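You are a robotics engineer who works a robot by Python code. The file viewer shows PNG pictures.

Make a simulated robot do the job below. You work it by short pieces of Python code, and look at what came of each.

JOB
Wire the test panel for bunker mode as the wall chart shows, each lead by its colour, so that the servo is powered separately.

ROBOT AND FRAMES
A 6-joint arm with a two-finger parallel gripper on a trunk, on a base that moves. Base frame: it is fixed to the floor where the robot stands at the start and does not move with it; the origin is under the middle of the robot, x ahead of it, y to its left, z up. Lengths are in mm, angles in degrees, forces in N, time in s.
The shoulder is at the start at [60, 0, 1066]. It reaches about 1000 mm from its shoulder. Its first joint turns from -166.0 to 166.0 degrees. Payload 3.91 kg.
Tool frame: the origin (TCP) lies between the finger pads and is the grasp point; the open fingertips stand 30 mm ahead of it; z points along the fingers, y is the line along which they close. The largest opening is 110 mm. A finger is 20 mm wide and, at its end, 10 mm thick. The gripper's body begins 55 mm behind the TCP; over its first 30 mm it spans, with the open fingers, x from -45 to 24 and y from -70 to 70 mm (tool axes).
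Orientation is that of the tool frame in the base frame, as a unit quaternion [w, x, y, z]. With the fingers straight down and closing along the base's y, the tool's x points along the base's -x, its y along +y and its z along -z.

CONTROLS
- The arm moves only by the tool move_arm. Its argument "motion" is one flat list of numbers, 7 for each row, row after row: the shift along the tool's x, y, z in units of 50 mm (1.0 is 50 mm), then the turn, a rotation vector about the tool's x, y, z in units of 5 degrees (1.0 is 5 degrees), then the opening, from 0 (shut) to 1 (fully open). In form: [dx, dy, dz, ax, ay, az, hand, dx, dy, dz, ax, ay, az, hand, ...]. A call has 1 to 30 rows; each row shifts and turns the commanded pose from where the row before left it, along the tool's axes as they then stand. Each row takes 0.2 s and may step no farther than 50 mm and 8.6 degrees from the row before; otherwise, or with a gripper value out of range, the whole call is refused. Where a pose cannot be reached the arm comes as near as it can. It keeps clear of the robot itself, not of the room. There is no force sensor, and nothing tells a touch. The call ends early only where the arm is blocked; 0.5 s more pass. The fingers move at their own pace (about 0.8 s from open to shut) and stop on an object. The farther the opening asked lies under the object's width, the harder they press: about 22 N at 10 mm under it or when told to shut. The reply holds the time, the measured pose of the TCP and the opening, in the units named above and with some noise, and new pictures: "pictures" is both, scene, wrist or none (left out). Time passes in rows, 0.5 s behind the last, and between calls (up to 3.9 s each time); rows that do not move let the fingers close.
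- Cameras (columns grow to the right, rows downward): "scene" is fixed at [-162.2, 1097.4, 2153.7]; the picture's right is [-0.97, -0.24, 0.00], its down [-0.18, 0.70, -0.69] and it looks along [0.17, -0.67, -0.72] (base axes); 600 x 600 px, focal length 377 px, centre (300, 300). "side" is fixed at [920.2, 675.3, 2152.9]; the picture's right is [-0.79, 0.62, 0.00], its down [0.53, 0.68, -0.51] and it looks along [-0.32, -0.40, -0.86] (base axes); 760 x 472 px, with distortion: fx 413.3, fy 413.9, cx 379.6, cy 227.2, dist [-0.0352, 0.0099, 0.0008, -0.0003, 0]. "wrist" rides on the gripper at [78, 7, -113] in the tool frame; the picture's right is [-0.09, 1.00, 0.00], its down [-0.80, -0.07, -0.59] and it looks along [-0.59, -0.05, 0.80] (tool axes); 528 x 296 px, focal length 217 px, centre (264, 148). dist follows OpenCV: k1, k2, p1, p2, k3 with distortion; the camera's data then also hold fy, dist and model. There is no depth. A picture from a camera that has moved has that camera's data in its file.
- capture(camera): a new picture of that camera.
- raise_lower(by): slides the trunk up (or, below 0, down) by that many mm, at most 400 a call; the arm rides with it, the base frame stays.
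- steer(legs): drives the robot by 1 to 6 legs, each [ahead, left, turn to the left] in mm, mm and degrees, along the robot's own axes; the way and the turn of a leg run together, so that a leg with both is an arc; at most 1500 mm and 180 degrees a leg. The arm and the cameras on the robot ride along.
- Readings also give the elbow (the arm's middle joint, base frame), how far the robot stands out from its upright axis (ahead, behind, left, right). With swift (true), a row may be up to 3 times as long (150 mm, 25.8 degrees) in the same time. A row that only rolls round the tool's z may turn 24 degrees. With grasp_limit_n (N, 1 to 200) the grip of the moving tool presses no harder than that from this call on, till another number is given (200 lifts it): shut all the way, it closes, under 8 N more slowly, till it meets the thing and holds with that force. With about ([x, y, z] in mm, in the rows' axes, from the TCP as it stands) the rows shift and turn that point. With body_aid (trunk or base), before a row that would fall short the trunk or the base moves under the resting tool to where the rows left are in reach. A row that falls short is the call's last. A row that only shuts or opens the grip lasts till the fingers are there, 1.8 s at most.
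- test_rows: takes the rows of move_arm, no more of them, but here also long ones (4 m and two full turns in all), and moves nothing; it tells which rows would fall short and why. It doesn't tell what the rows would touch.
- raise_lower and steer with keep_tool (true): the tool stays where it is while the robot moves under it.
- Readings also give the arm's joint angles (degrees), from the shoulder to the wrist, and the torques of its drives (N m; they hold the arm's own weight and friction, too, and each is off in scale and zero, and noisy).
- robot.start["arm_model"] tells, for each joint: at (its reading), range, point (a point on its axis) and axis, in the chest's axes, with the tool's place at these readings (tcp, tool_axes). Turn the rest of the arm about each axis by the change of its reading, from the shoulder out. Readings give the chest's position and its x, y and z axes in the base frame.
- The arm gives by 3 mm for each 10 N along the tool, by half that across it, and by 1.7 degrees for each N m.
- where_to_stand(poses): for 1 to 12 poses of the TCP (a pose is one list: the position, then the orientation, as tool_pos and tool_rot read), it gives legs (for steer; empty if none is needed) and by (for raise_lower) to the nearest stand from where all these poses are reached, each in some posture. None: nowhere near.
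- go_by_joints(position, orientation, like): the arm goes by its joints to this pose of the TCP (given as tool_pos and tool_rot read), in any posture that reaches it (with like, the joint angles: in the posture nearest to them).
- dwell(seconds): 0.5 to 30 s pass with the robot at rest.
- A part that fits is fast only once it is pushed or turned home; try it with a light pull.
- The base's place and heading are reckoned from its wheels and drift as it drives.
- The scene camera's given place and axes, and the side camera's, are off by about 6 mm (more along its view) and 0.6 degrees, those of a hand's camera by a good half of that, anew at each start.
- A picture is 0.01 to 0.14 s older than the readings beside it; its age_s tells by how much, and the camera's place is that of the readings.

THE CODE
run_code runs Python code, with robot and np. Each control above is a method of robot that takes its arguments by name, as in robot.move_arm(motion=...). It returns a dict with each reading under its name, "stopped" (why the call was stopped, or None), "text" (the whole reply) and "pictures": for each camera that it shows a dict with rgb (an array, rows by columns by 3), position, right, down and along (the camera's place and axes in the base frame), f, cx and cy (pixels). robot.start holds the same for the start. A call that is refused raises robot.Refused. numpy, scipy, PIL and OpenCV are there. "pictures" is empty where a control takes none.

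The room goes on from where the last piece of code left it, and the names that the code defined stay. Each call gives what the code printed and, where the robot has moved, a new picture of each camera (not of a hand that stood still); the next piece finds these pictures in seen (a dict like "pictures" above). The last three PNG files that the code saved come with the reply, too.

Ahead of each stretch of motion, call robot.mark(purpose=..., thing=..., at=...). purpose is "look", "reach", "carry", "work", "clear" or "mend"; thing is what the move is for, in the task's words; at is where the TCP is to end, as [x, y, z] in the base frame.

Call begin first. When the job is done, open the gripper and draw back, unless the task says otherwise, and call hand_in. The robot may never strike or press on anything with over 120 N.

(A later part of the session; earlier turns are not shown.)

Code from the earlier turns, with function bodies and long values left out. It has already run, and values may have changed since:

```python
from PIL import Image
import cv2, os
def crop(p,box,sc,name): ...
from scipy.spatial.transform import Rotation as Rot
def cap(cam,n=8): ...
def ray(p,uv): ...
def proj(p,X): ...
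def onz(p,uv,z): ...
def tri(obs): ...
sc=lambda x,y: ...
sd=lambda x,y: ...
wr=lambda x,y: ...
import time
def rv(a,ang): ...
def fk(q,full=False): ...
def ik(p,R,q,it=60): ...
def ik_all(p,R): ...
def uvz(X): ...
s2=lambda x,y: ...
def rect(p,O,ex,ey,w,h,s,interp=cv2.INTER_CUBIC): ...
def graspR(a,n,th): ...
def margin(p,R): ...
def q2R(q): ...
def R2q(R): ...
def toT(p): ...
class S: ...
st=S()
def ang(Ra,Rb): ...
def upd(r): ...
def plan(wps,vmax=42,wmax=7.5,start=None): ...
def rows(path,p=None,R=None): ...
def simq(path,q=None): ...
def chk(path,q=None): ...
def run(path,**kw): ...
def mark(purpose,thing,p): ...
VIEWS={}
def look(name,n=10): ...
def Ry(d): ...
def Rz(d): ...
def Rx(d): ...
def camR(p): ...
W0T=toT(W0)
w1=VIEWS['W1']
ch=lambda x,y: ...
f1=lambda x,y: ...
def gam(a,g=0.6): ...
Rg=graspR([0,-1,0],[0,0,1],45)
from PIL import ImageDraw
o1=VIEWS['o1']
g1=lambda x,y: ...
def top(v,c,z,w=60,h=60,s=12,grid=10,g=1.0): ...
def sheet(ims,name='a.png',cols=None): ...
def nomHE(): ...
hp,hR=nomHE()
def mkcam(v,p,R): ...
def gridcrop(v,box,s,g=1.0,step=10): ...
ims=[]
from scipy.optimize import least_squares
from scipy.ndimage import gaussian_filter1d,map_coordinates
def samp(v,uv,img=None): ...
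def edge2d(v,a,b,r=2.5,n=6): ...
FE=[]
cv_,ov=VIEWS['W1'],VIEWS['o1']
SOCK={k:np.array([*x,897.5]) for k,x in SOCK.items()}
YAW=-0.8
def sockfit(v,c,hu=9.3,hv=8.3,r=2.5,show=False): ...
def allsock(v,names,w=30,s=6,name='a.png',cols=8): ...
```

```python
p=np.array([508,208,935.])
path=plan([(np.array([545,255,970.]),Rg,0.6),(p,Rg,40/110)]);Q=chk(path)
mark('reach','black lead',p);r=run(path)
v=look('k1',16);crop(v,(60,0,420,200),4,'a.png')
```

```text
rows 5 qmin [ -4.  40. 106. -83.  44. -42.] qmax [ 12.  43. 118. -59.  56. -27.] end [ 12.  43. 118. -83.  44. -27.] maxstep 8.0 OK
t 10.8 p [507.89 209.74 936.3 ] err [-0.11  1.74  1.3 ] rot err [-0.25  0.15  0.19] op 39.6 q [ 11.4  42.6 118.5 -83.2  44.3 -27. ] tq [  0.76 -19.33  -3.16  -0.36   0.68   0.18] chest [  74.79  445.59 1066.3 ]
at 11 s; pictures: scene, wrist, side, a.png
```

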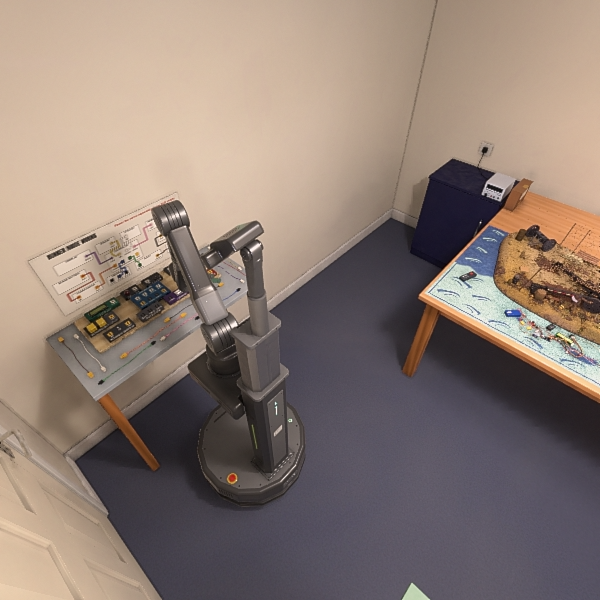

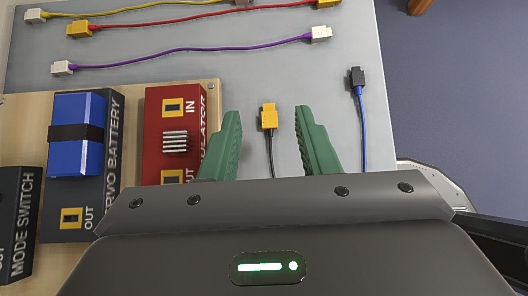

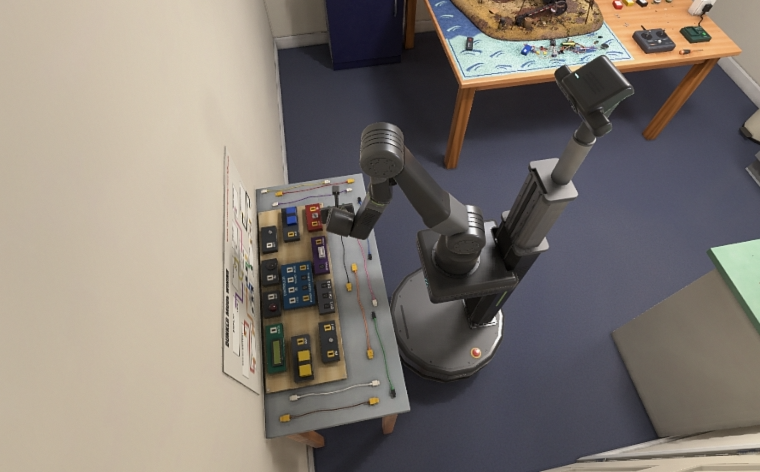

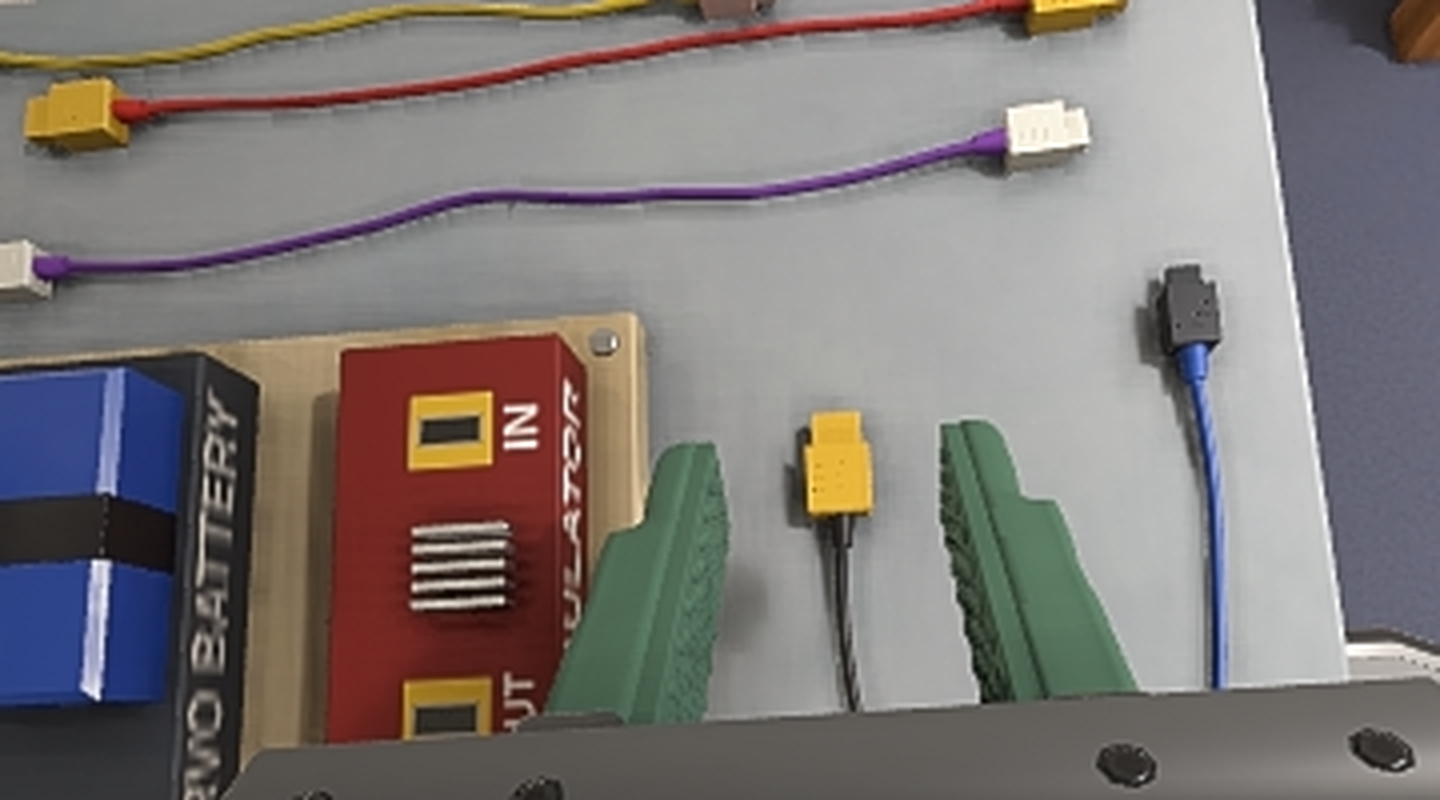

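```python
k1=VIEWS['k1']
def toolest(v):
    """tool pose from the reading and from the picture's own camera pose"""
    l=v['log'];Rc=camR(v)@hR0.T;u_,_,vt=np.linalg.svd(Rc);Rc=u_@vt;pc=v['position']-Rc@hp0
    return pc,Rc,l['mp'],l['mR']
hp0,hR0=nomHE()
for n,v in VIEWS.items():
    if 'p' in v['log']:
        pc,Rc,mp,mR=toolest(v);l=v['log'];pf,Rf=fk(l['q']);pf=st.cp*0+np.array([74.3,445.6,1065.9])+Rz(-1.0)@pf
        print(n,'cam-cmd',pc-l['p'],np.degrees(Rot.from_matrix(Rc@l['R'].T).as_rotvec()),'read-cmd',mp-l['p'],np.degrees(Rot.from_matrix(mR@l['R'].T).as_rotvec()),'fk-cmd',pf-l['p'],np.degrees(Rot.from_matrix(Rz(-1.)@Rf@l['R'].T).as_rotvec()))
sheet([gridcrop(k1,(250,95,290,135),16),gridcrop(o1,(318,25,358,65),16),gridcrop(w1,(250,35,290,75),16),gridcrop(k1,(300,15,340,55),16)],cols=2)
sheet([gridcrop(k1,(200,95,330,185),10,0.7)],'b.png')
```

```text
W1 cam-cmd [0.94 0.64 0.41] [-0.04 -0.08  0.01] read-cmd [0. 0. 0.] [0. 0. 0.] fk-cmd [0.6  2.27 1.06] [-0.19 -0.11  0.06]
chart cam-cmd [ 0.87  2.56 -2.12] [-0.28 -0.07  0.01] read-cmd [ 0.21  1.65 -1.48] [-0.47 -0.01 -0.07] fk-cmd [ 0.49  2.16 -0.24] [-0.36 -0.01 -0.1 ]
o1 cam-cmd [1.4  0.99 0.7 ] [-0.05  0.27  0.18] read-cmd [1.07 1.57 0.5 ] [-0.11  0.19  0.18] fk-cmd [0.05 1.06 1.92] [-0.06  0.01  0.17]
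k1 cam-cmd [1.32 1.93 0.88] [-0.19  0.07  0.13] read-cmd [-0.11  1.74  1.3 ] [-0.25  0.15  0.19] fk-cmd [0.09 1.43 1.65] [-0.3   0.02  0.14]
at 11 s; pictures: a.png, b.png
```

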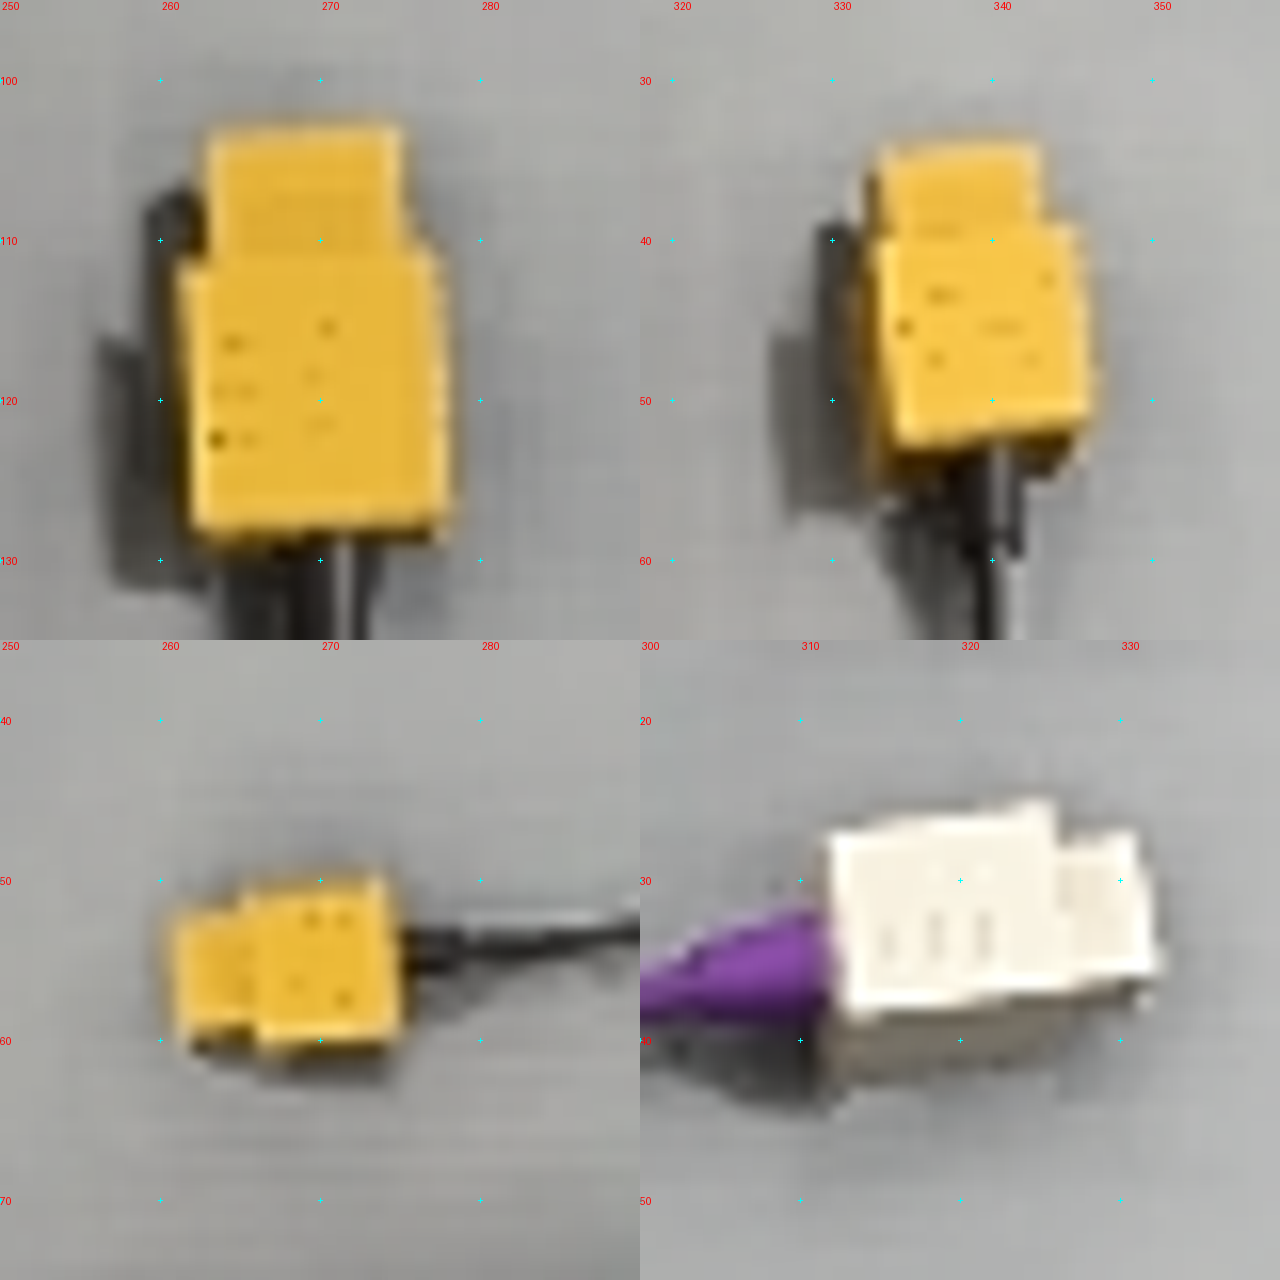

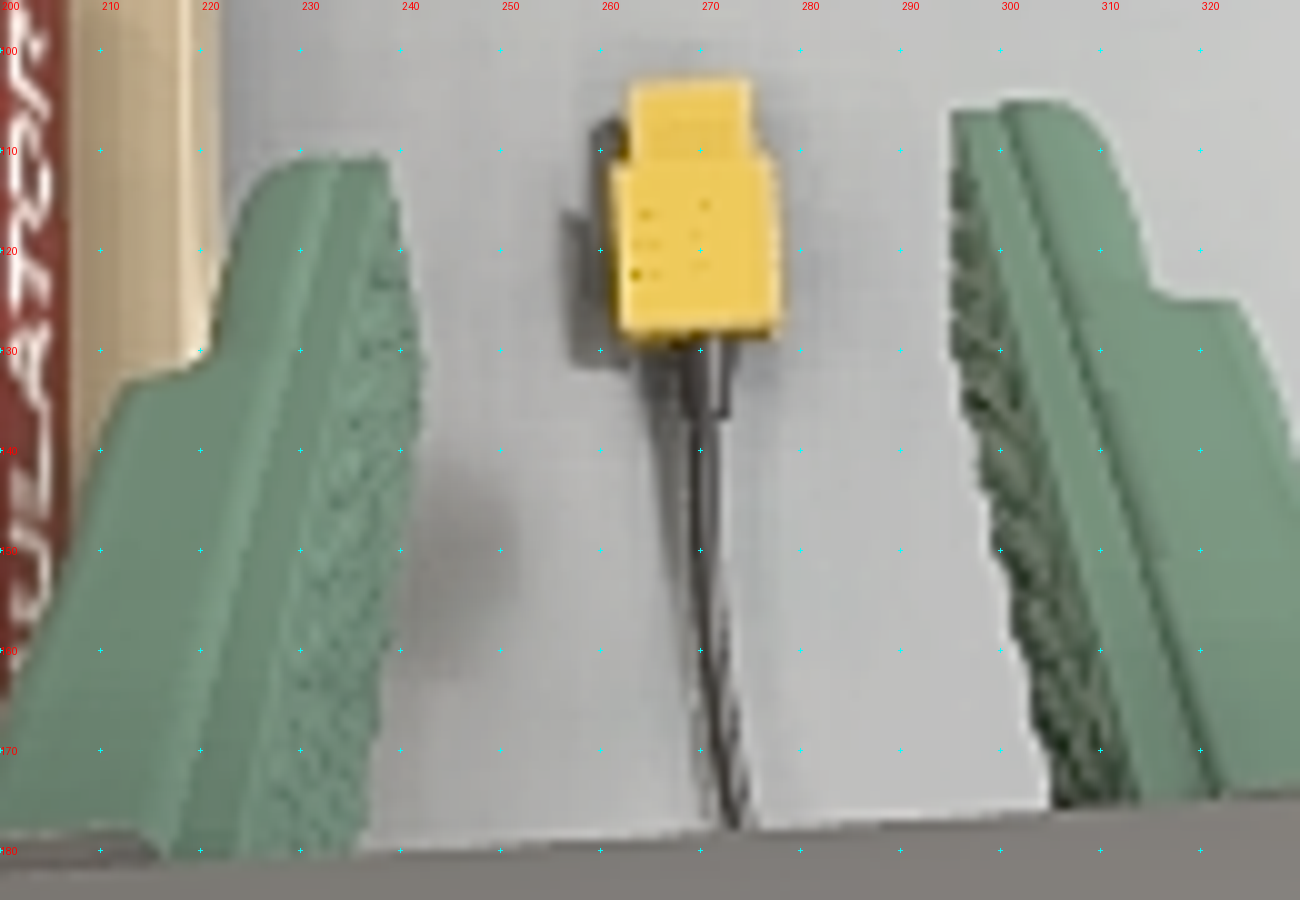

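```python
OBS=[] # (view, point name, pixel, sigma)
PTS={}
def addsock(vn,names,cam=None,sg=0.15):
    v=cam or VIEWS[vn]
    for k in names:
        c,sz=sockfit(v,SOCK[k]);ok=abs(sz[0]-18.7)<0.9 and abs(sz[1]-16.6)<0.9
        print(vn,k,c-SOCK[k],np.array(sz),'' if ok else 'REJECT')
        if ok:
            OBS[:]=[o for o in OBS if not(o[0]==vn and o[1]==k)];OBS.append((vn,k,proj(v,c)[0],sg))
for k,(du,dv) in dict(disp=(7,3),lcd=(6,2),ir=(6,1.5),sound=(6,1.5),cmode=(6,1),cpow=(5,2),radio=(5,2),cservo=(5,2),aux=(5,1.5),bb=(6,3),swout=(4,3),swin=(4,3),ch1=(2,3.5),ch2=(2,3.5),ch3=(2,2.5),sig=(2,2),sens=(5,2),spk=(4,1)).items():SOCK[k][:2]+=(du,dv)
addsock('W1',['rin','rout','spow','mode','sb','lcd','ir','cpow','swout','bb','disp','ch1','ch2','ch3','sig','radio','cservo'],sg=0.2)
addsock('o1',['rin','rout','spow','mode','sb']);addsock('k1',['rin','sb'])
def addpt(nm,X,obs,sg=0.3):
    PTS[nm]=np.array(X,float)
    for vn,px in obs:OBS.append((vn,nm,np.array(px,float),sg))
addpt('screw',(562.8,139.2,875.5),[('o1',g1(770,81)),('W1',f1(1096,691)),('k1',(60+604/4,342/4))])
addpt('pb_rl',(516,189,870),[('k1',(261.8,128.2)),('o1',(334.0,53.0)),('W1',(275.3,60.0))])
addpt('pb_rr',(500,189,870),[('k1',(278.3,127.6)),('o1',(346.6,51.4)),('W1',(274.1,49.7))])
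addpt('pb_fl',(516,172,870),[('k1',(261.0,111.4)),('o1',(332.5,39.8)),('W1',(266.0,60.5))])
addpt('pb_fr',(500,172,870),[('k1',(277.3,110.5)),('o1',(345.3,38.7)),('W1',(264.9,50.4))])
addpt('pt_l',(514,164,868),[('k1',(262.8,103.3)),('o1',(332.7,34.2)),('W1',(261.2,59.3))])
addpt('pt_r',(502,164,868),[('k1',(275.0,102.6)),('o1',(343.0,33.6)),('W1',(260.4,52.2))])
addpt('pb_rlb',(516,189,862),[('o1',(332.0,55.6))]);addpt('pb_rrb',(500,189,862),[('o1',(344.3,54.6))])
OBS[:]=[o for o in OBS if o[1] not in('pb_rlb','pb_rrb')];del PTS['pb_rlb'],PTS['pb_rrb']
FP=[((238.6,110.6),-19.9,1),((242.4,133.3),-19.9,-1),((295.0,106.0),19.9,1),((295.0,129.5),19.9,-1)]
HE=[hp0.copy(),hR0.copy()];FW=[9.5,30.];TOOL={};ZS=[897.5]
def prior(v):
    pc,Rc,mp,mR=toolest(v);return (pc+mp)/2,Rot.from_matrix([Rc,mR]).mean().as_matrix()
def ba(verbose=True):
    vn=sorted({o[0] for o in OBS});sn=sorted({o[1] for o in OBS if o[1] in SOCK});pn=sorted({o[1] for o in OBS if o[1] in PTS})
    pr={n:prior(VIEWS[n]) for n in vn};f=216.7
    x0=np.r_[np.zeros(6),FW,ZS,np.zeros(6*len(vn)),np.ravel([SOCK[k][:2] for k in sn]),np.ravel([PTS[k] for k in pn])]
    def un(x):
        hp=hp0+x[:3];hR=Rot.from_rotvec(np.radians(x[3:6])).as_matrix()@hR0;i=9;T={}
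        for n in vn:T[n]=(pr[n][0]+x[i:i+3],Rot.from_rotvec(np.radians(x[i+3:i+6])).as_matrix()@pr[n][1]);i+=6
        P={}
        for k in sn:P[k]=np.r_[x[i:i+2],x[8]];i+=2
        for k in pn:P[k]=x[i:i+3];i+=3
        return hp,hR,T,P
    def res(x):
        hp,hR,T,P=un(x);r=[x[:3]/3.5,x[3:6]/0.4,[(x[6]-9.7)/0.5,(x[7]-29.8)/0.5],x[9:9+6*len(vn)]/np.tile([.45]*3+[.08]*3,len(vn))]
        pj=lambda X:(lambda c:np.array([264+f*c[0]/c[2],148+f*c[1]/c[2]]))(hR.T@(X-hp))
        for n,k,px,sg in OBS:r.append((pj(T[n][1].T@(P[k]-T[n][0]))-px)/sg)
        w,L=x[6],x[7]
        for px,y,kind in FE:
            A,C={'top':([w,y,L],[w,y,-30]),'bot':([-w,y,L],[-w,y,-30]),'end':([w,y,L],[-w,y,L])}[kind];a,b=pj(np.array(A)),pj(np.array(C));t=(b-a)/np.linalg.norm(b-a)
            r.append([((px-a)[0]*t[1]-(px-a)[1]*t[0])/0.3])
        for px,y,s_ in FP:r.append((pj(np.array([s_*w,y,L]))-px)/0.5)
        return np.concatenate(r)
    o=least_squares(res,x0,loss='soft_l1',f_scale=2);hp,hR,T,P=un(o.x);sd_=np.sqrt(np.diag(np.linalg.inv(o.jac.T@o.jac)))
    HE[:]=[hp,hR];FW[:]=o.x[6:8];ZS[0]=o.x[8];TOOL.update(T)
    for k in SOCK:SOCK[k][2]=ZS[0]
    for k in sn:SOCK[k]=P[k].copy()
    for k in pn:PTS[k]=P[k].copy()
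    print('HE',o.x[:6],'+-',sd_[:6],'pad',o.x[6:8],'zs',o.x[8],sd_[8],'rms',np.sqrt(np.mean(o.fun**2)))
    if verbose:
        for i,n in enumerate(vn):print(n,o.x[9+6*i:15+6*i])
    r=o.fun[8+6*len(vn):][:2*len(OBS)].reshape(-1,2)
    print('big',[(OBS[i][0],OBS[i][1],r[i].round(1)) for i in range(len(OBS)) if np.abs(r[i]).max()>2.5])
    return o
def camof(n):
    v=VIEWS[n];p,R=TOOL.get(n) or prior(v);return mkcam(v,p+R@HE[0],R@HE[1])
o=ba();print(PTS);print(SOCK);print(o.fun[-32:])
```

```text
W1 rin [-0.42 -0.34  0.  ] [18.64 16.43] 
W1 rout [-0.31 -0.84  0.  ] [18.71 16.13] 
W1 spow [-0.21 -0.3   0.  ] [18.79 17.22] 
W1 mode [ 1.9 -0.5  0. ] [18.86 16.8 ] 
W1 sb [ 1.28 -0.17  0.  ] [19.13 17.2 ] 
W1 lcd [-0.18 -0.24  0.  ] [18.55 16.99] 
W1 ir [-0.96  0.09  0.  ] [18.79 17.05] 
W1 cpow [0.32 0.22 0.  ] [19.76 16.87] REJECT
W1 swout [0.24 0.68 0.  ] [18.88 18.55] REJECT
W1 bb [0.38 1.13 0.  ] [18.45 16.4 ] 
W1 disp [ 0.17 -0.77  0.  ] [18.32 17.43] 
W1 ch1 [-0.47 -0.17  0.  ] [20.8  15.77] REJECT
W1 ch2 [-0.92  0.33  0.  ] [20.7  16.45] REJECT
W1 ch3 [-0.38  0.95  0.  ] [18.11 15.81] 
W1 sig [-0.57 -0.08  0.  ] [17.35 15.32] REJECT
W1 radio [-1.27 -0.03  0.  ] [20.71 16.19] REJECT
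W1 cservo [-2.23  0.3   0.  ] [21.07 16.39] REJECT
o1 rin [-0.59  2.37  0.  ] [18.72 16.56] 
o1 rout [-0.68  0.8   0.  ] [18.55 16.56] 
o1 spow [-0.48  0.18  0.  ] [18.59 16.79] 
o1 mode [-1.99  0.7   0.  ] [18.9  16.59] 
o1 sb [-0.97  0.96  0.  ] [18.85 16.52] 
k1 rin [-3.63  1.21  0.  ] [18.43 16.38] 
k1 sb [-4.36 -0.88  0.  ] [18.55 16.45] 
HE [ 0.04 -2.46  1.29 -0.07  0.04  0.03] +- [0.19 0.32 0.55 0.07 0.09 0.12] pad [ 9.67 29.7 ] zs 889.7255100707257 0.8226595102654154 rms 0.5384638295210284
W1 [ 0.18 -0.19 -0.24 -0.06  0.01  0.05]
k1 [-0.23 -0.3   0.11 -0.02  0.02 -0.03]
o1 [ 0.04  0.55  0.12  0.04 -0.03 -0.05]
big []
{'screw': array([563.81, 135.63, 870.01]), 'pb_rl': array([516.  , 182.35, 865.97]), 'pb_rr': array([499.72, 181.91, 864.53]), 'pb_fl': array([515.77, 165.01, 866.09]), 'pb_fr': array([499.44, 164.72, 864.83]), 'pt_l': array([513.66, 155.85, 863.56]), 'pt_r': array([501.16, 156.17, 863.62])}
{'disp': array([764.24, 586.43, 889.73]), 'sens': array([758.  , 475.  , 889.73]), 'spk': array([757.  , 407.  , 889.73]), 'mode': array([758.66, 283.29, 889.73]), 'lcd': array([698.02, 500.78, 889.73]), 'ir': array([697.23, 464.08, 889.73]), 'sound': array([695.  , 426.5 , 889.73]), 'cmode': array([695.  , 390.  , 889.73]), 'cpow': array([651.  , 499.  , 889.73]), 'radio': array([651.  , 463.  , 889.73]), 'cservo': array([651.  , 427.  , 889.73]), 'aux': array([651.  , 390.5 , 889.73]), 'bb': array([685.42, 639.22, 889.73]), 'sb': array([681.42, 254.17, 889.73]), 'swin': array([596.  , 687.  , 889.73]), 'swout': array([596.  , 607.  , 889.73]), 'ch1': array([589.  , 538.5 , 889.73]), 'ch2': array([589.  , 502.5 , 889.73]), 'ch3': array([590.36, 469.11, 889.73]), 'sig': array([589.  , 398.  , 889.73]), 'spow': array([588.86, 303.18, 889.73]), 'rout': array([593.98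, 227.19, 889.73]), 'rin': array([593.35, 163.15, 889.73])}
[ 0.1   0.34  0.37  0.41 -0.4  -0.52 -0.5  -0.51  0.26  0.47  0.34  0.18  0.57  0.45  0.34  0.37 -0.19 -0.15 -0.34 -0.33 -0.29 -0.31  0.06 -0.29  1.04 -0.59
  1.26 -0.68 -0.68 -0.36 -0.46 -0.86]
at 11 s; pictures: none, as the robot has not moved
```

```python
def drop(v,X,px):
    f=lambda d:(proj(v,X-[0,0,d[0]])[0]-px);o=least_squares(f,[8.]);return o.x,o.fun
co,ck,cw=camof('o1'),camof('k1'),camof('W1')
print(drop(co,PTS['pb_rl'],(332.0,55.6)),drop(co,PTS['pb_rr'],(344.3,54.6)))
sheet([gridcrop(k1,(60,10,100,45),16,0.7),gridcrop(k1,(45,50,85,85),16,0.7),gridcrop(o1,(150,0,190,35),16,0.7),gridcrop(o1,(375,90,415,125),16,0.7),gridcrop(k1,(338,60,378,95),16,0.5),gridcrop(o1,(388,0,428,35),16,0.5)],cols=2)
```

```text
(array([7.12]), array([0.37, 0.16])) (array([7.07]), array([0.61, 0.33]))
at 11 s; pictures: a.png
```

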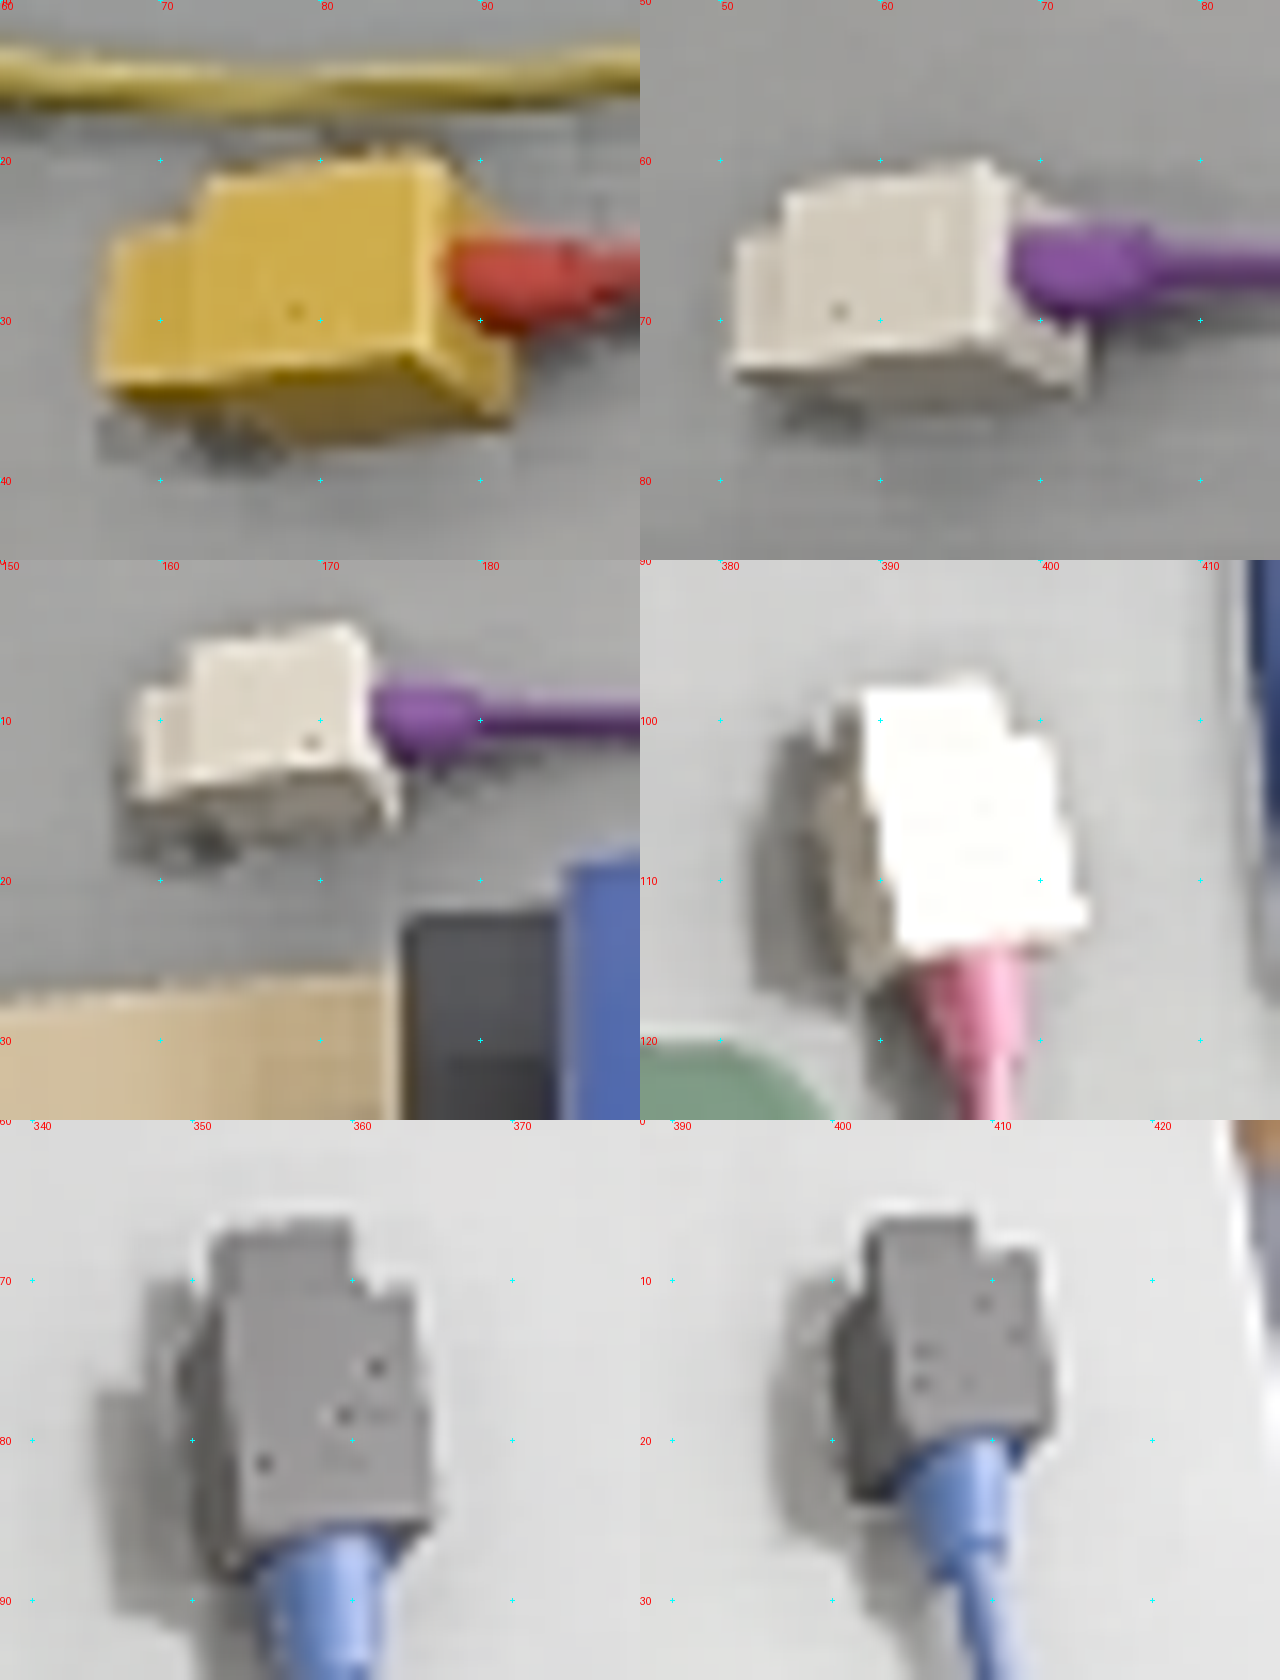

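```python
DIM=dict(Y=[16.,17,9,12.3,9,5],W=[14.,15,9,10.5,8,4.5],K=[13.,16,9,9.5,8,4.5]) # W,Lb,T,Wt,Lt,Tt
def boxes(d):return [(np.array([-d[1],-d[0]/2,-d[2]/2]),np.array([0,d[0]/2,d[2]/2])),(np.array([0,-d[3]/2,-d[5]/2]),np.array([d[4],d[3]/2,d[5]/2]))]
def pedges(d):
    E_=[]
    for bi,(lo,hi) in enumerate(boxes(d)):
        for ax in range(3):
            o1_,o2_=[i for i in range(3) if i!=ax]
            for s1 in(0,1):
                for s2 in(0,1):
                    a=lo.copy();a[o1_]=(lo,hi)[s1][o1_];a[o2_]=(lo,hi)[s2][o2_];b=a.copy();b[ax]=hi[ax];E_.append((a,b,bi,ax))
    return E_
def hitbox(o,P,lo,hi):
    d=P-o
    with np.errstate(divide='ignore',invalid='ignore'):t1=(lo-o)/d;t2=(hi-o)/d
    tn=np.minimum(t1,t2).max(1);tf=np.maximum(t1,t2).min(1);return (tn<tf)&(tn<1)&(tf>0)
def psamples(v,p,R,d,occ=None,n=7):
    o=R.T@(v['position']-p);out=[]
    bx=[(lo+.06,hi-.06) for lo,hi in boxes(d)]+[(np.array([-d[1]-14,-3.6,-3.6]),np.array([-d[1],3.6,3.6]))]
    for ei,(a,b,bi,ax) in enumerate(pedges(d)):
        uv=proj(v,np.array([a,b])@R.T+p);L=np.linalg.norm(uv[1]-uv[0])
        if L<3:continue
        m=int(min(n*2,max(2,L/1.2)));l=np.linspace(1.0/L,1-1.0/L,m);P=a+l[:,None]*(b-a);vis=np.ones(m,bool)
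        for lo,hi in bx:vis&=~hitbox(o,P,lo,hi)
        if occ is not None:vis&=~occ(P@R.T+p)
        out+=[(ei,x) for x in l[vis]]
    return out
def pmeas(v,p,R,d,r,occ=None):
    ed=pedges(d);sm=psamples(v,p,R,d,occ);s=np.arange(-r-1,r+1.01,.1);img=np.sqrt(v['rgb'].astype(np.float32))*16;out=[]
    if not sm:return out
    A=proj(v,np.array([ed[e][0] for e,l in sm])@R.T+p);C=proj(v,np.array([ed[e][1] for e,l in sm])@R.T+p);l=np.array([x[1] for x in sm])
    P=proj(v,np.array([ed[e][0]+l_*(ed[e][1]-ed[e][0]) for e,l_ in sm])@R.T+p);t=(C-A)/np.linalg.norm(C-A,axis=1)[:,None];nn=np.stack([-t[:,1],t[:,0]],1)
    I=samp(v,P[:,None,:]+s[None,:,None]*nn[:,None,:],v['rgb'].astype(np.float32));G=np.linalg.norm(np.gradient(gaussian_filter1d(I,2.5,axis=1),axis=1),axis=2)*10
    for k in range(len(sm)):
        g=G[k];pk=[i for i in range(1,len(s)-1) if g[i]>=g[i-1] and g[i]>g[i+1] and abs(s[i])<=r]
        if not pk:continue
        i=max(pk,key=lambda i:g[i]*np.exp(-0.5*(s[i]/r)**2))
        if g[i]<22:continue
        out.append((sm[k][0],sm[k][1],P[k]+nn[k]*s[i],nn[k],min(1,g[i]/70)))
    return out
def pfit(views,model,x0,prior_=None,occ=None,rs=(2,1.5,1.0,0.8,0.8),pr=True):
    """model(x)->list over views of (p,R,dims)"""
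    x=np.array(x0,float)
    for r in rs:
        M=[pmeas(v,*m,r,occ) for v,m in zip(views,model(x))]
        def res(x):
            o=[]
            for v,(p,R,d),ms in zip(views,model(x),M):
                if not ms:continue
                ed=pedges(d);P=proj(v,np.array([ed[m[0]][0]+m[1]*(ed[m[0]][1]-ed[m[0]][0]) for m in ms])@R.T+p)
                o.append(((P-np.array([m[2] for m in ms]))*np.array([m[3] for m in ms])).sum(1)*np.array([m[4] for m in ms])/0.35)
            if prior_ is not None:o.append(prior_(x))
            return np.concatenate(o)
        o=least_squares(res,x,loss='soft_l1',f_scale=1.0);x=o.x
    sd_=np.sqrt(np.diag(np.linalg.pinv(o.jac.T@o.jac)))
    if pr:print('fit',x,'+-',sd_,'n',[len(m) for m in M],'rms',np.sqrt(np.mean(o.fun**2)).round(2))
    return x
def pdraw(v,p,R,d,s=14,w=44,g=0.7,occ=None,extra=()):
    c=proj(v,p-R[:,0]*4)[0];box=(int(c[0]-w/2),int(c[1]-w/2),int(c[0]-w/2)+w,int(c[1]-w/2)+w)
    im=Image.fromarray(gam(v['rgb'],g)).crop(box).resize((w*s,w*s),Image.BICUBIC);dr=ImageDraw.Draw(im);ed=pedges(d)
    for e,l in psamples(v,p,R,d,occ):
        q=(proj(v,R@(ed[e][0]+l*(ed[e][1]-ed[e][0]))+p)[0]-box[:2])*s;dr.ellipse([q[0]-1.5,q[1]-1.5,q[0]+1.5,q[1]+1.5],fill='red')
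    for P,col in extra:
        q=(proj(v,P)-box[:2])*s;dr.line([tuple(x) for x in q],fill=col)
    dr.text((2,2),str(box),fill='cyan')
    return im
def flat(x,d):return np.array(x[:3]),Rz(x[3]),d
# yellow plugs: black lead's right end (3 views) and red lead's far end (1 view)
rp=onz(ck,(72.3,27.2),865.3);print(rp)
def mod(x):
    d=x[7:13];z=x[6]+d[2]/2
    return [flat([x[0],x[1],z,x[2]],d)]*3+[flat([x[3],x[4],z,x[5]],d)]
x0=[507.6,164.9,-91,rp[0],rp[1],5,856.3]+DIM['Y']
x=pfit([ck,co,cw,ck],mod,x0);ims=[pdraw(v,*m) for v,m in zip([ck,co,cw,ck],mod(x))];sheet(ims,cols=2);xY=x
```

```text
[720.65  50.48 865.3 ]
fit [507.67 164.97 -90.26 720.38  50.87   0.31 857.83  15.79  17.17   7.5   12.3    8.71   4.12] +- [0.05 0.19 0.32 0.3  0.2  0.61 0.27 0.1  0.18 0.2  0.14 0.22 0.38] n [76, 76, 47, 91] rms 0.65
at 11 s; pictures: a.png
```

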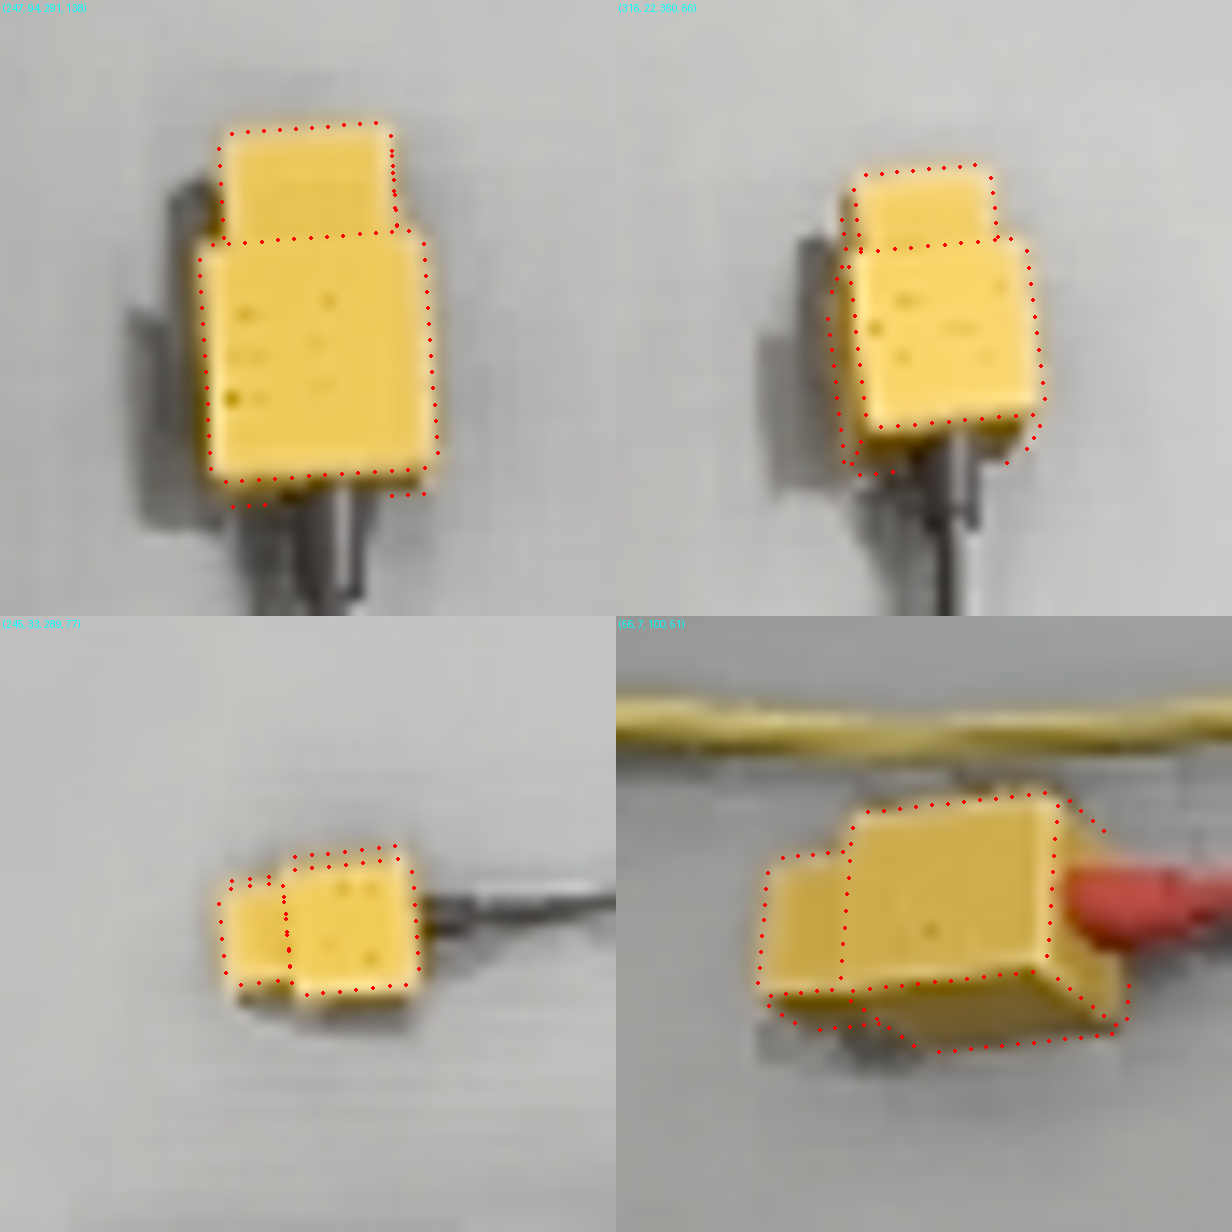

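```python
DIM['Y']=[15.8,17.1,7.8,12.3,8.8,4.4];ZT=857.6
def setoff(n=None,w=1.0):
    """offset between the true tool pose and the commanded one, at view n"""
    v=VIEWS[n];p,R=TOOL.get(n) or prior(v);l=v['log'];dp=p-l['p'];dr=Rot.from_matrix(R@l['R'].T).as_rotvec()
    st.dp=dp if w==1 else st.dp*(1-w)+w*dp;st.dr=dr if w==1 else st.dr*(1-w)+w*dr
    print('offset',st.dp,np.degrees(st.dr))
def C(p,R,h):return (np.array(p,float)-st.dp,Rot.from_rotvec(-st.dr).as_matrix()@R,h/110)
def grasp_pose(Ps,Rp,d,th,back=None,clear=0.7):
    a,n=Rp[:,0],Rp[:,2];R=graspR(a,n,th)
    back=2*FW[0]*np.cos(np.radians(th))+1.5 if back is None else back
    Cn=Ps-back*a-(d[2]/2-clear)*n
    return Cn-R@np.array([-FW[0],0,FW[1]]),R
setoff('k1')
Ps=np.array([507.67,164.97,ZT+3.9]);Rp=Rz(-90.3)
pg,Rg=grasp_pose(Ps,Rp,DIM['Y'],55);print(pg)
path=plan([C(pg+[0,0,20],Rg,32),C(pg+[0,0,4],Rg,30)],vmax=15,wmax=4);chk(path)
mark('reach','black lead',pg);r=run(path)
v=look('k2',16);ck2=camof('k2')
sheet([pdraw(ck2,Ps,Rp,DIM['Y'],s=10,w=90)])
```

```text
offset [0.38 1.53 1.2 ] [-0.24  0.13  0.13]
[507.83 196.34 883.26]
rows 5 qmin [ 12.  45. 118. -98.  46. -23.] qmax [ 13.  54. 119. -87.  53.  -9.] end [ 13.  54. 118. -98.  53.  -9.] maxstep 6.0 OK
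t 12.3 p [507.89 194.35 887.5 ] err [ 0.44 -0.46  1.45] rot err [-0.23 -0.19  0.07] op 29.7 q [ 12.7  53.9 118.  -98.   53.4  -9.3] tq [  0.95 -20.93  -1.26  -0.22   0.74   0.21] chest [  74.92  445.55 1066.3 ]
at 12 s; pictures: scene, wrist, side, a.png
```

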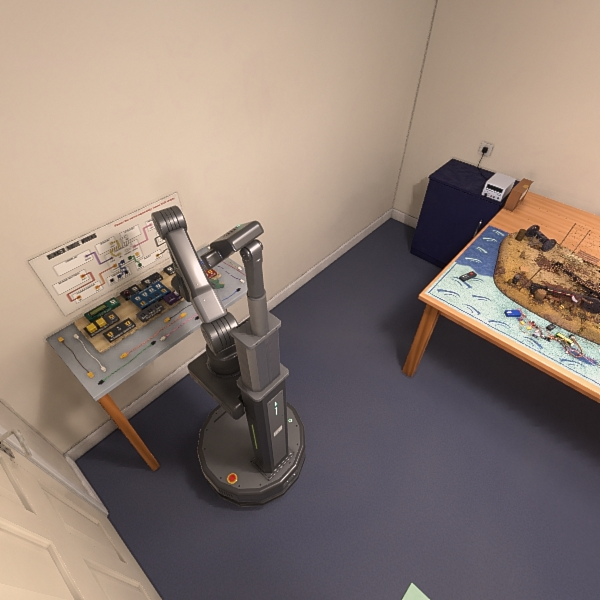

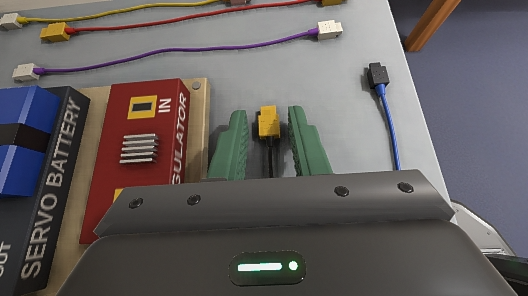

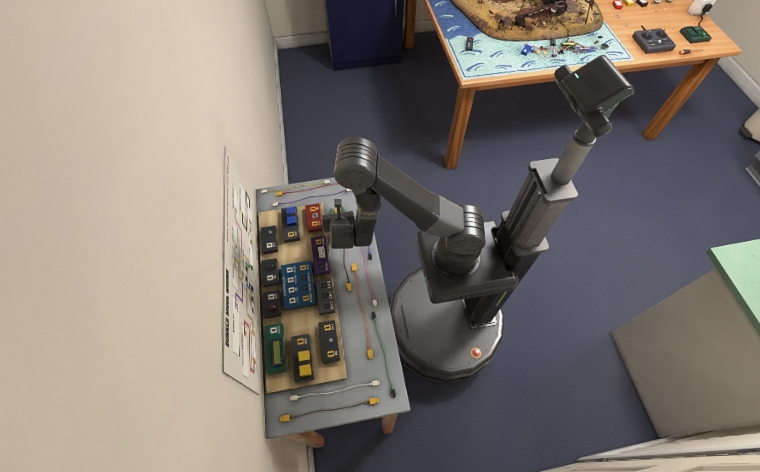

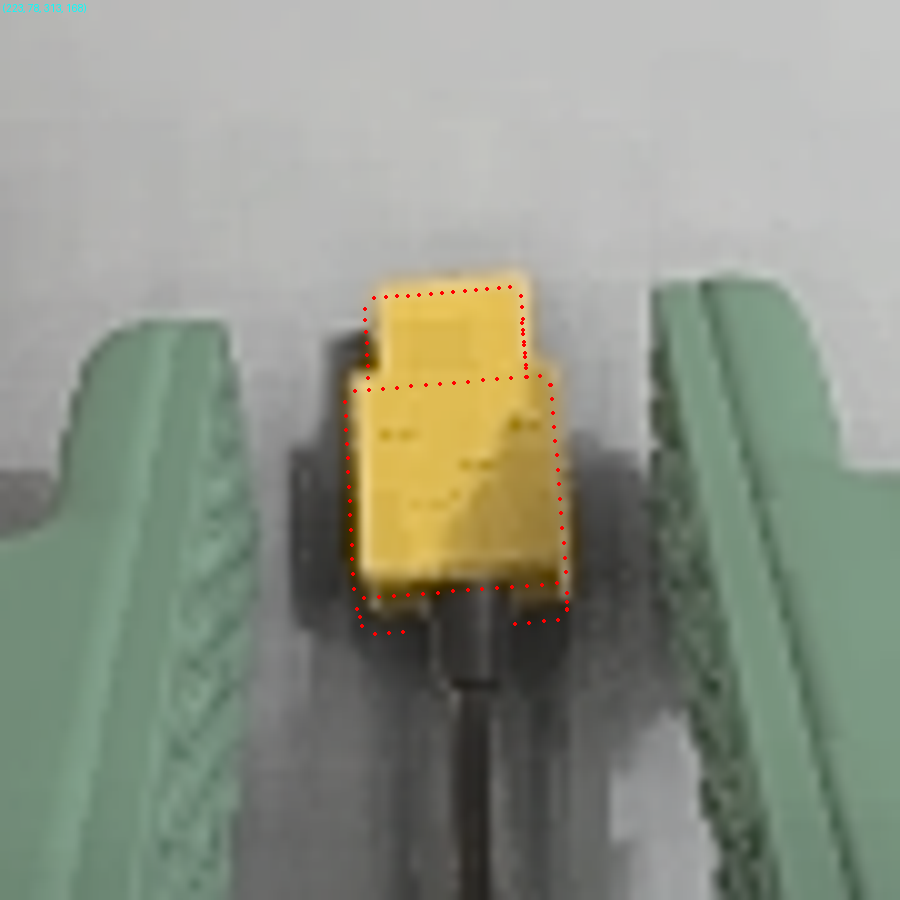

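```python
PLUG={};POBS={};ZTT=[ZT]
def plugpose(k):
    t,x=PLUG[k];d=DIM[t];return np.array([x[0],x[1],ZTT[0]+d[2]/2]),Rz(x[2]),d
def fitflat(v,t,x0,rs=(2.5,2,1.5,1,0.8),occ=None,z=None,pr=False):
    d=DIM[t];z=ZTT[0] if z is None else z
    return pfit([v],lambda x:[flat([x[0],x[1],z+d[2]/2,x[2]],d)],x0,lambda x:(x-x0)/[5,5,10],occ,rs,pr)
def addplug(vn,k,show=None):
    v=camof(vn);t,x0=PLUG[k];x=fitflat(v,t,np.array(x0,float));d=DIM[t];m=flat([x[0],x[1],ZTT[0]+d[2]/2,x[2]],d)
    POBS[(vn,k)]=pmeas(v,*m,0.9);print(vn,k,x,len(POBS[(vn,k)]))
    if show is not None:show.append(pdraw(v,*m,s=7))
    return x
def ba(verbose=False,freedim=True):
    vn=sorted({o[0] for o in OBS}|{k[0] for k in POBS});sn=sorted({o[1] for o in OBS if o[1] in SOCK});pn=sorted({o[1] for o in OBS if o[1] in PTS});gn=sorted({k[1] for k in POBS})
    pr={n:prior(VIEWS[n]) for n in vn};f=216.7;D0=np.ravel([DIM[t] for t in'YWK']);NV=len(vn)
    vx=[np.r_[TOOL[n][0]-pr[n][0],np.degrees(Rot.from_matrix(TOOL[n][1]@pr[n][1].T).as_rotvec())] if n in TOOL else np.zeros(6) for n in vn]
    x0=np.r_[HE[0]-hp0,np.degrees(Rot.from_matrix(HE[1]@hR0.T).as_rotvec()),FW,ZS,ZTT,D0,np.ravel(vx),np.ravel([SOCK[k][:2] for k in sn]),np.ravel([PTS[k] for k in pn]),np.ravel([PLUG[k][1] for k in gn])]
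    PA={k:(np.array([m[0] for m in ms]),np.array([m[1] for m in ms]),np.array([m[2] for m in ms]),np.array([m[3] for m in ms]),np.array([m[4] for m in ms])) for k,ms in POBS.items()}
    def un(x):
        hp=hp0+x[:3];hR=Rot.from_rotvec(np.radians(x[3:6])).as_matrix()@hR0;i=28;y=x[28:28+6*NV].reshape(-1,6);RR=Rot.from_rotvec(np.radians(y[:,3:])).as_matrix()
        T={n:(pr[n][0]+y[j,:3],RR[j]@pr[n][1]) for j,n in enumerate(vn)};i+=6*NV;P={};G={}
        for k in sn:P[k]=np.array([x[i],x[i+1],x[8]]);i+=2
        for k in pn:P[k]=x[i:i+3];i+=3
        for k in gn:G[k]=x[i:i+3];i+=3
        return hp,hR,T,P,G,{t:x[10+6*j:16+6*j] for j,t in enumerate('YWK')}
    fe_px=np.array([e[0] for e in FE]);fe_y=np.array([e[1] for e in FE]);sa=np.array([{'top':1,'bot':-1,'end':1}[e[2]] for e in FE]);sb_=np.array([{'top':1,'bot':-1,'end':-1}[e[2]] for e in FE]);en=np.array([e[2]=='end' for e in FE])
    def res(x):
        hp,hR,T,P,G,D=un(x);r=[x[:3]/3.5,x[3:6]/0.4,[(x[6]-9.7)/0.5,(x[7]-29.8)/0.5],(x[10:28]-D0)/(1.0 if freedim else .02),x[28:28+6*NV]/np.tile([.45]*3+[.08]*3,NV)]
        def pj(X):c=(X-hp)@hR;return np.stack([264+f*c[...,0]/c[...,2],148+f*c[...,1]/c[...,2]],-1)
        r.append(((pj(np.array([T[n][1].T@(P[k]-T[n][0]) for n,k,px,sg in OBS]))-np.array([o[2] for o in OBS]))/np.array([o[3] for o in OBS])[:,None]).ravel())
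        w,L=x[6],x[7]
        a=pj(np.stack([sa*w,fe_y,L+0*fe_y],1));b=pj(np.stack([sb_*w,fe_y,np.where(en,L,-30)],1));t=(b-a)/np.linalg.norm(b-a,axis=1)[:,None];e=fe_px-a
        r.append((e[:,0]*t[:,1]-e[:,1]*t[:,0])/0.3)
        for px,y,s_ in FP:r.append((pj(np.array([s_*w,y,L]))-px)/0.5)
        ED={t:np.array([e[:2] for e in pedges(D[t])]) for t in D}
        for (n,k),(ei,l,px,nn,wt) in PA.items():
            t=PLUG[k][0];e=ED[t][ei];X=e[:,0]+l[:,None]*(e[:,1]-e[:,0]);g=G[k];X=X@rv([0,0,1],np.radians(g[2])).T+[g[0],g[1],x[9]+D[t][2]/2]
            r.append(((pj((X-T[n][0])@T[n][1])-px)*nn).sum(1)*wt/0.7)
        return np.concatenate(r)
    o=least_squares(res,x0,loss='soft_l1',f_scale=1.5,max_nfev=12);hp,hR,T,P,G,D=un(o.x);sd_=np.sqrt(np.diag(np.linalg.pinv(o.jac.T@o.jac)))
    HE[:]=[hp,hR];FW[:]=o.x[6:8];ZS[0]=o.x[8];ZTT[0]=o.x[9];TOOL.update(T)
    for k in SOCK:SOCK[k][2]=ZS[0]
    for k in sn:SOCK[k]=P[k].copy()
    for k in pn:PTS[k]=P[k].copy()
    for k in gn:PLUG[k]=(PLUG[k][0],G[k].copy())
    for t in D:DIM[t]=list(D[t])
    print('HE',o.x[:6],'+-',sd_[:6],'pad',o.x[6:8],'zs,zt',o.x[8:10],sd_[8:10],'rms',np.sqrt(np.mean(o.fun**2)).round(2));print(D)
    if verbose:
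        for i,n in enumerate(vn):print(n,o.x[28+6*i:34+6*i])
    r=o.fun[26+6*NV:][:2*len(OBS)].reshape(-1,2)
    print('big',[(OBS[i][0],OBS[i][1],r[i].round(1)) for i in range(len(OBS)) if np.abs(r[i]).max()>2.5])
OBS[:]=[o for o in OBS if not o[1].startswith('p') ]
addsock('k2',['rin'],ck2);OBS.append(('k2','screw',np.array([196.3,86.0]),0.4));print(proj(ck2,PTS['screw']))
DIM['W']=[13.5,15,7.5,10.5,8,4];DIM['K']=[12.5,16,7.5,9,8,4]
zz=865
PLUG['blk_r']=('Y',[507.7,165,-90.3]);PLUG['red_f']=('Y',[720.4,50.9,0.3])
PLUG['pur_f']=('W',[*onz(ck,(53.5,67.2),zz)[:2],0]);PLUG['pur_n']=('W',[*onz(ck,(326.4,31),zz)[:2],180]);PLUG['blu_r']=('K',[*onz(ck,(357.8,70.8),zz)[:2],-90]);PLUG['pnk_r']=('W',[*onz(co,(394.6,101.5),zz)[:2],-90])
ims=[]
for k,vs in dict(blk_r=['k1','o1','W1','k2'],red_f=['k1','k2','W1'],pur_f=['k1','o1','k2','W1'],pur_n=['k1','k2','W1'],blu_r=['k1','o1','k2'],pnk_r=['o1','W1']).items():
    for i,vn in enumerate(vs):
        x=addplug(vn,k,ims)
        if i==0:PLUG[k]=(PLUG[k][0],x)
sheet(ims,cols=5)
t0=time.time();ba(True);print(time.time()-t0,PLUG)
```

```text
k2 rin [-1.03 -1.17  0.  ] [19.12 17.01] 
[[195.55  87.01]]
k1 blk_r [507.6  165.03 -90.33] 79
o1 blk_r [507.75 165.05 -90.34] 77
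W1 blk_r [508.07 165.27 -91.96] 57
k2 blk_r [506.97 163.75 -90.79] 93
k1 red_f [720.25  50.88   0.49] 90
k2 red_f [720.01  49.48   0.04] 99
W1 red_f [719.25  52.32   7.32] 25
k1 pur_f [737.38  96.87  -0.39] 69
o1 pur_f [737.59  97.08   3.49] 61
k2 pur_f [737.26  95.52   0.74] 81
W1 pur_f [735.78  96.74  -3.44] 20
k1 pur_n [443.29  84.26 182.35] 74
k2 pur_n [442.77  83.11 181.42] 84
W1 pur_n [445.97  84.19 182.5 ] 56
k1 blu_r [418.13 130.97 -88.07] 76
o1 blu_r [417.98 131.04 -90.29] 62
k2 blu_r [417.98 130.   -86.52] 84
o1 pnk_r [451.94 251.83 -85.94] 65
W1 pnk_r [452.22 251.63 -87.79] 55
HE [ 0.11 -2.64  1.23 -0.08  0.02 -0.05] +- [0.16 0.22 0.54 0.06 0.08 0.09] pad [ 9.67 29.62] zs,zt [889.89 858.25] [0.62 0.68] rms 0.44
{'Y': array([15.69, 17.15,  7.61, 12.11,  8.62,  4.  ]), 'W': array([13.19, 15.02,  7.54, 10.09,  6.78,  3.63]), 'K': array([11.91, 16.01,  7.68,  8.99,  7.67,  3.04])}
W1 [-0.27 -0.15 -0.03 -0.06  0.03 -0.04]
k1 [-0.05 -0.71 -0.17 -0.03  0.01  0.02]
k2 [0.82 0.9  0.24 0.02 0.06 0.02]
o1 [-0.23  0.1  -0.03  0.06 -0.02 -0.02]
big []
4.189527988433838 {'blk_r': ('Y', array([507.79, 164.78, -90.66])), 'red_f': ('Y', array([719.89,  51.69,   0.14])), 'pur_f': ('W', array([736.81,  97.79,   0.98])), 'pur_n': ('W', array([443.91,  84.35, 182.2 ])), 'blu_r': ('K', array([418.82, 130.98, -88.26])), 'pnk_r': ('W', array([451.89, 251.44, -86.63]))}
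at 12 s; pictures: a.png
```

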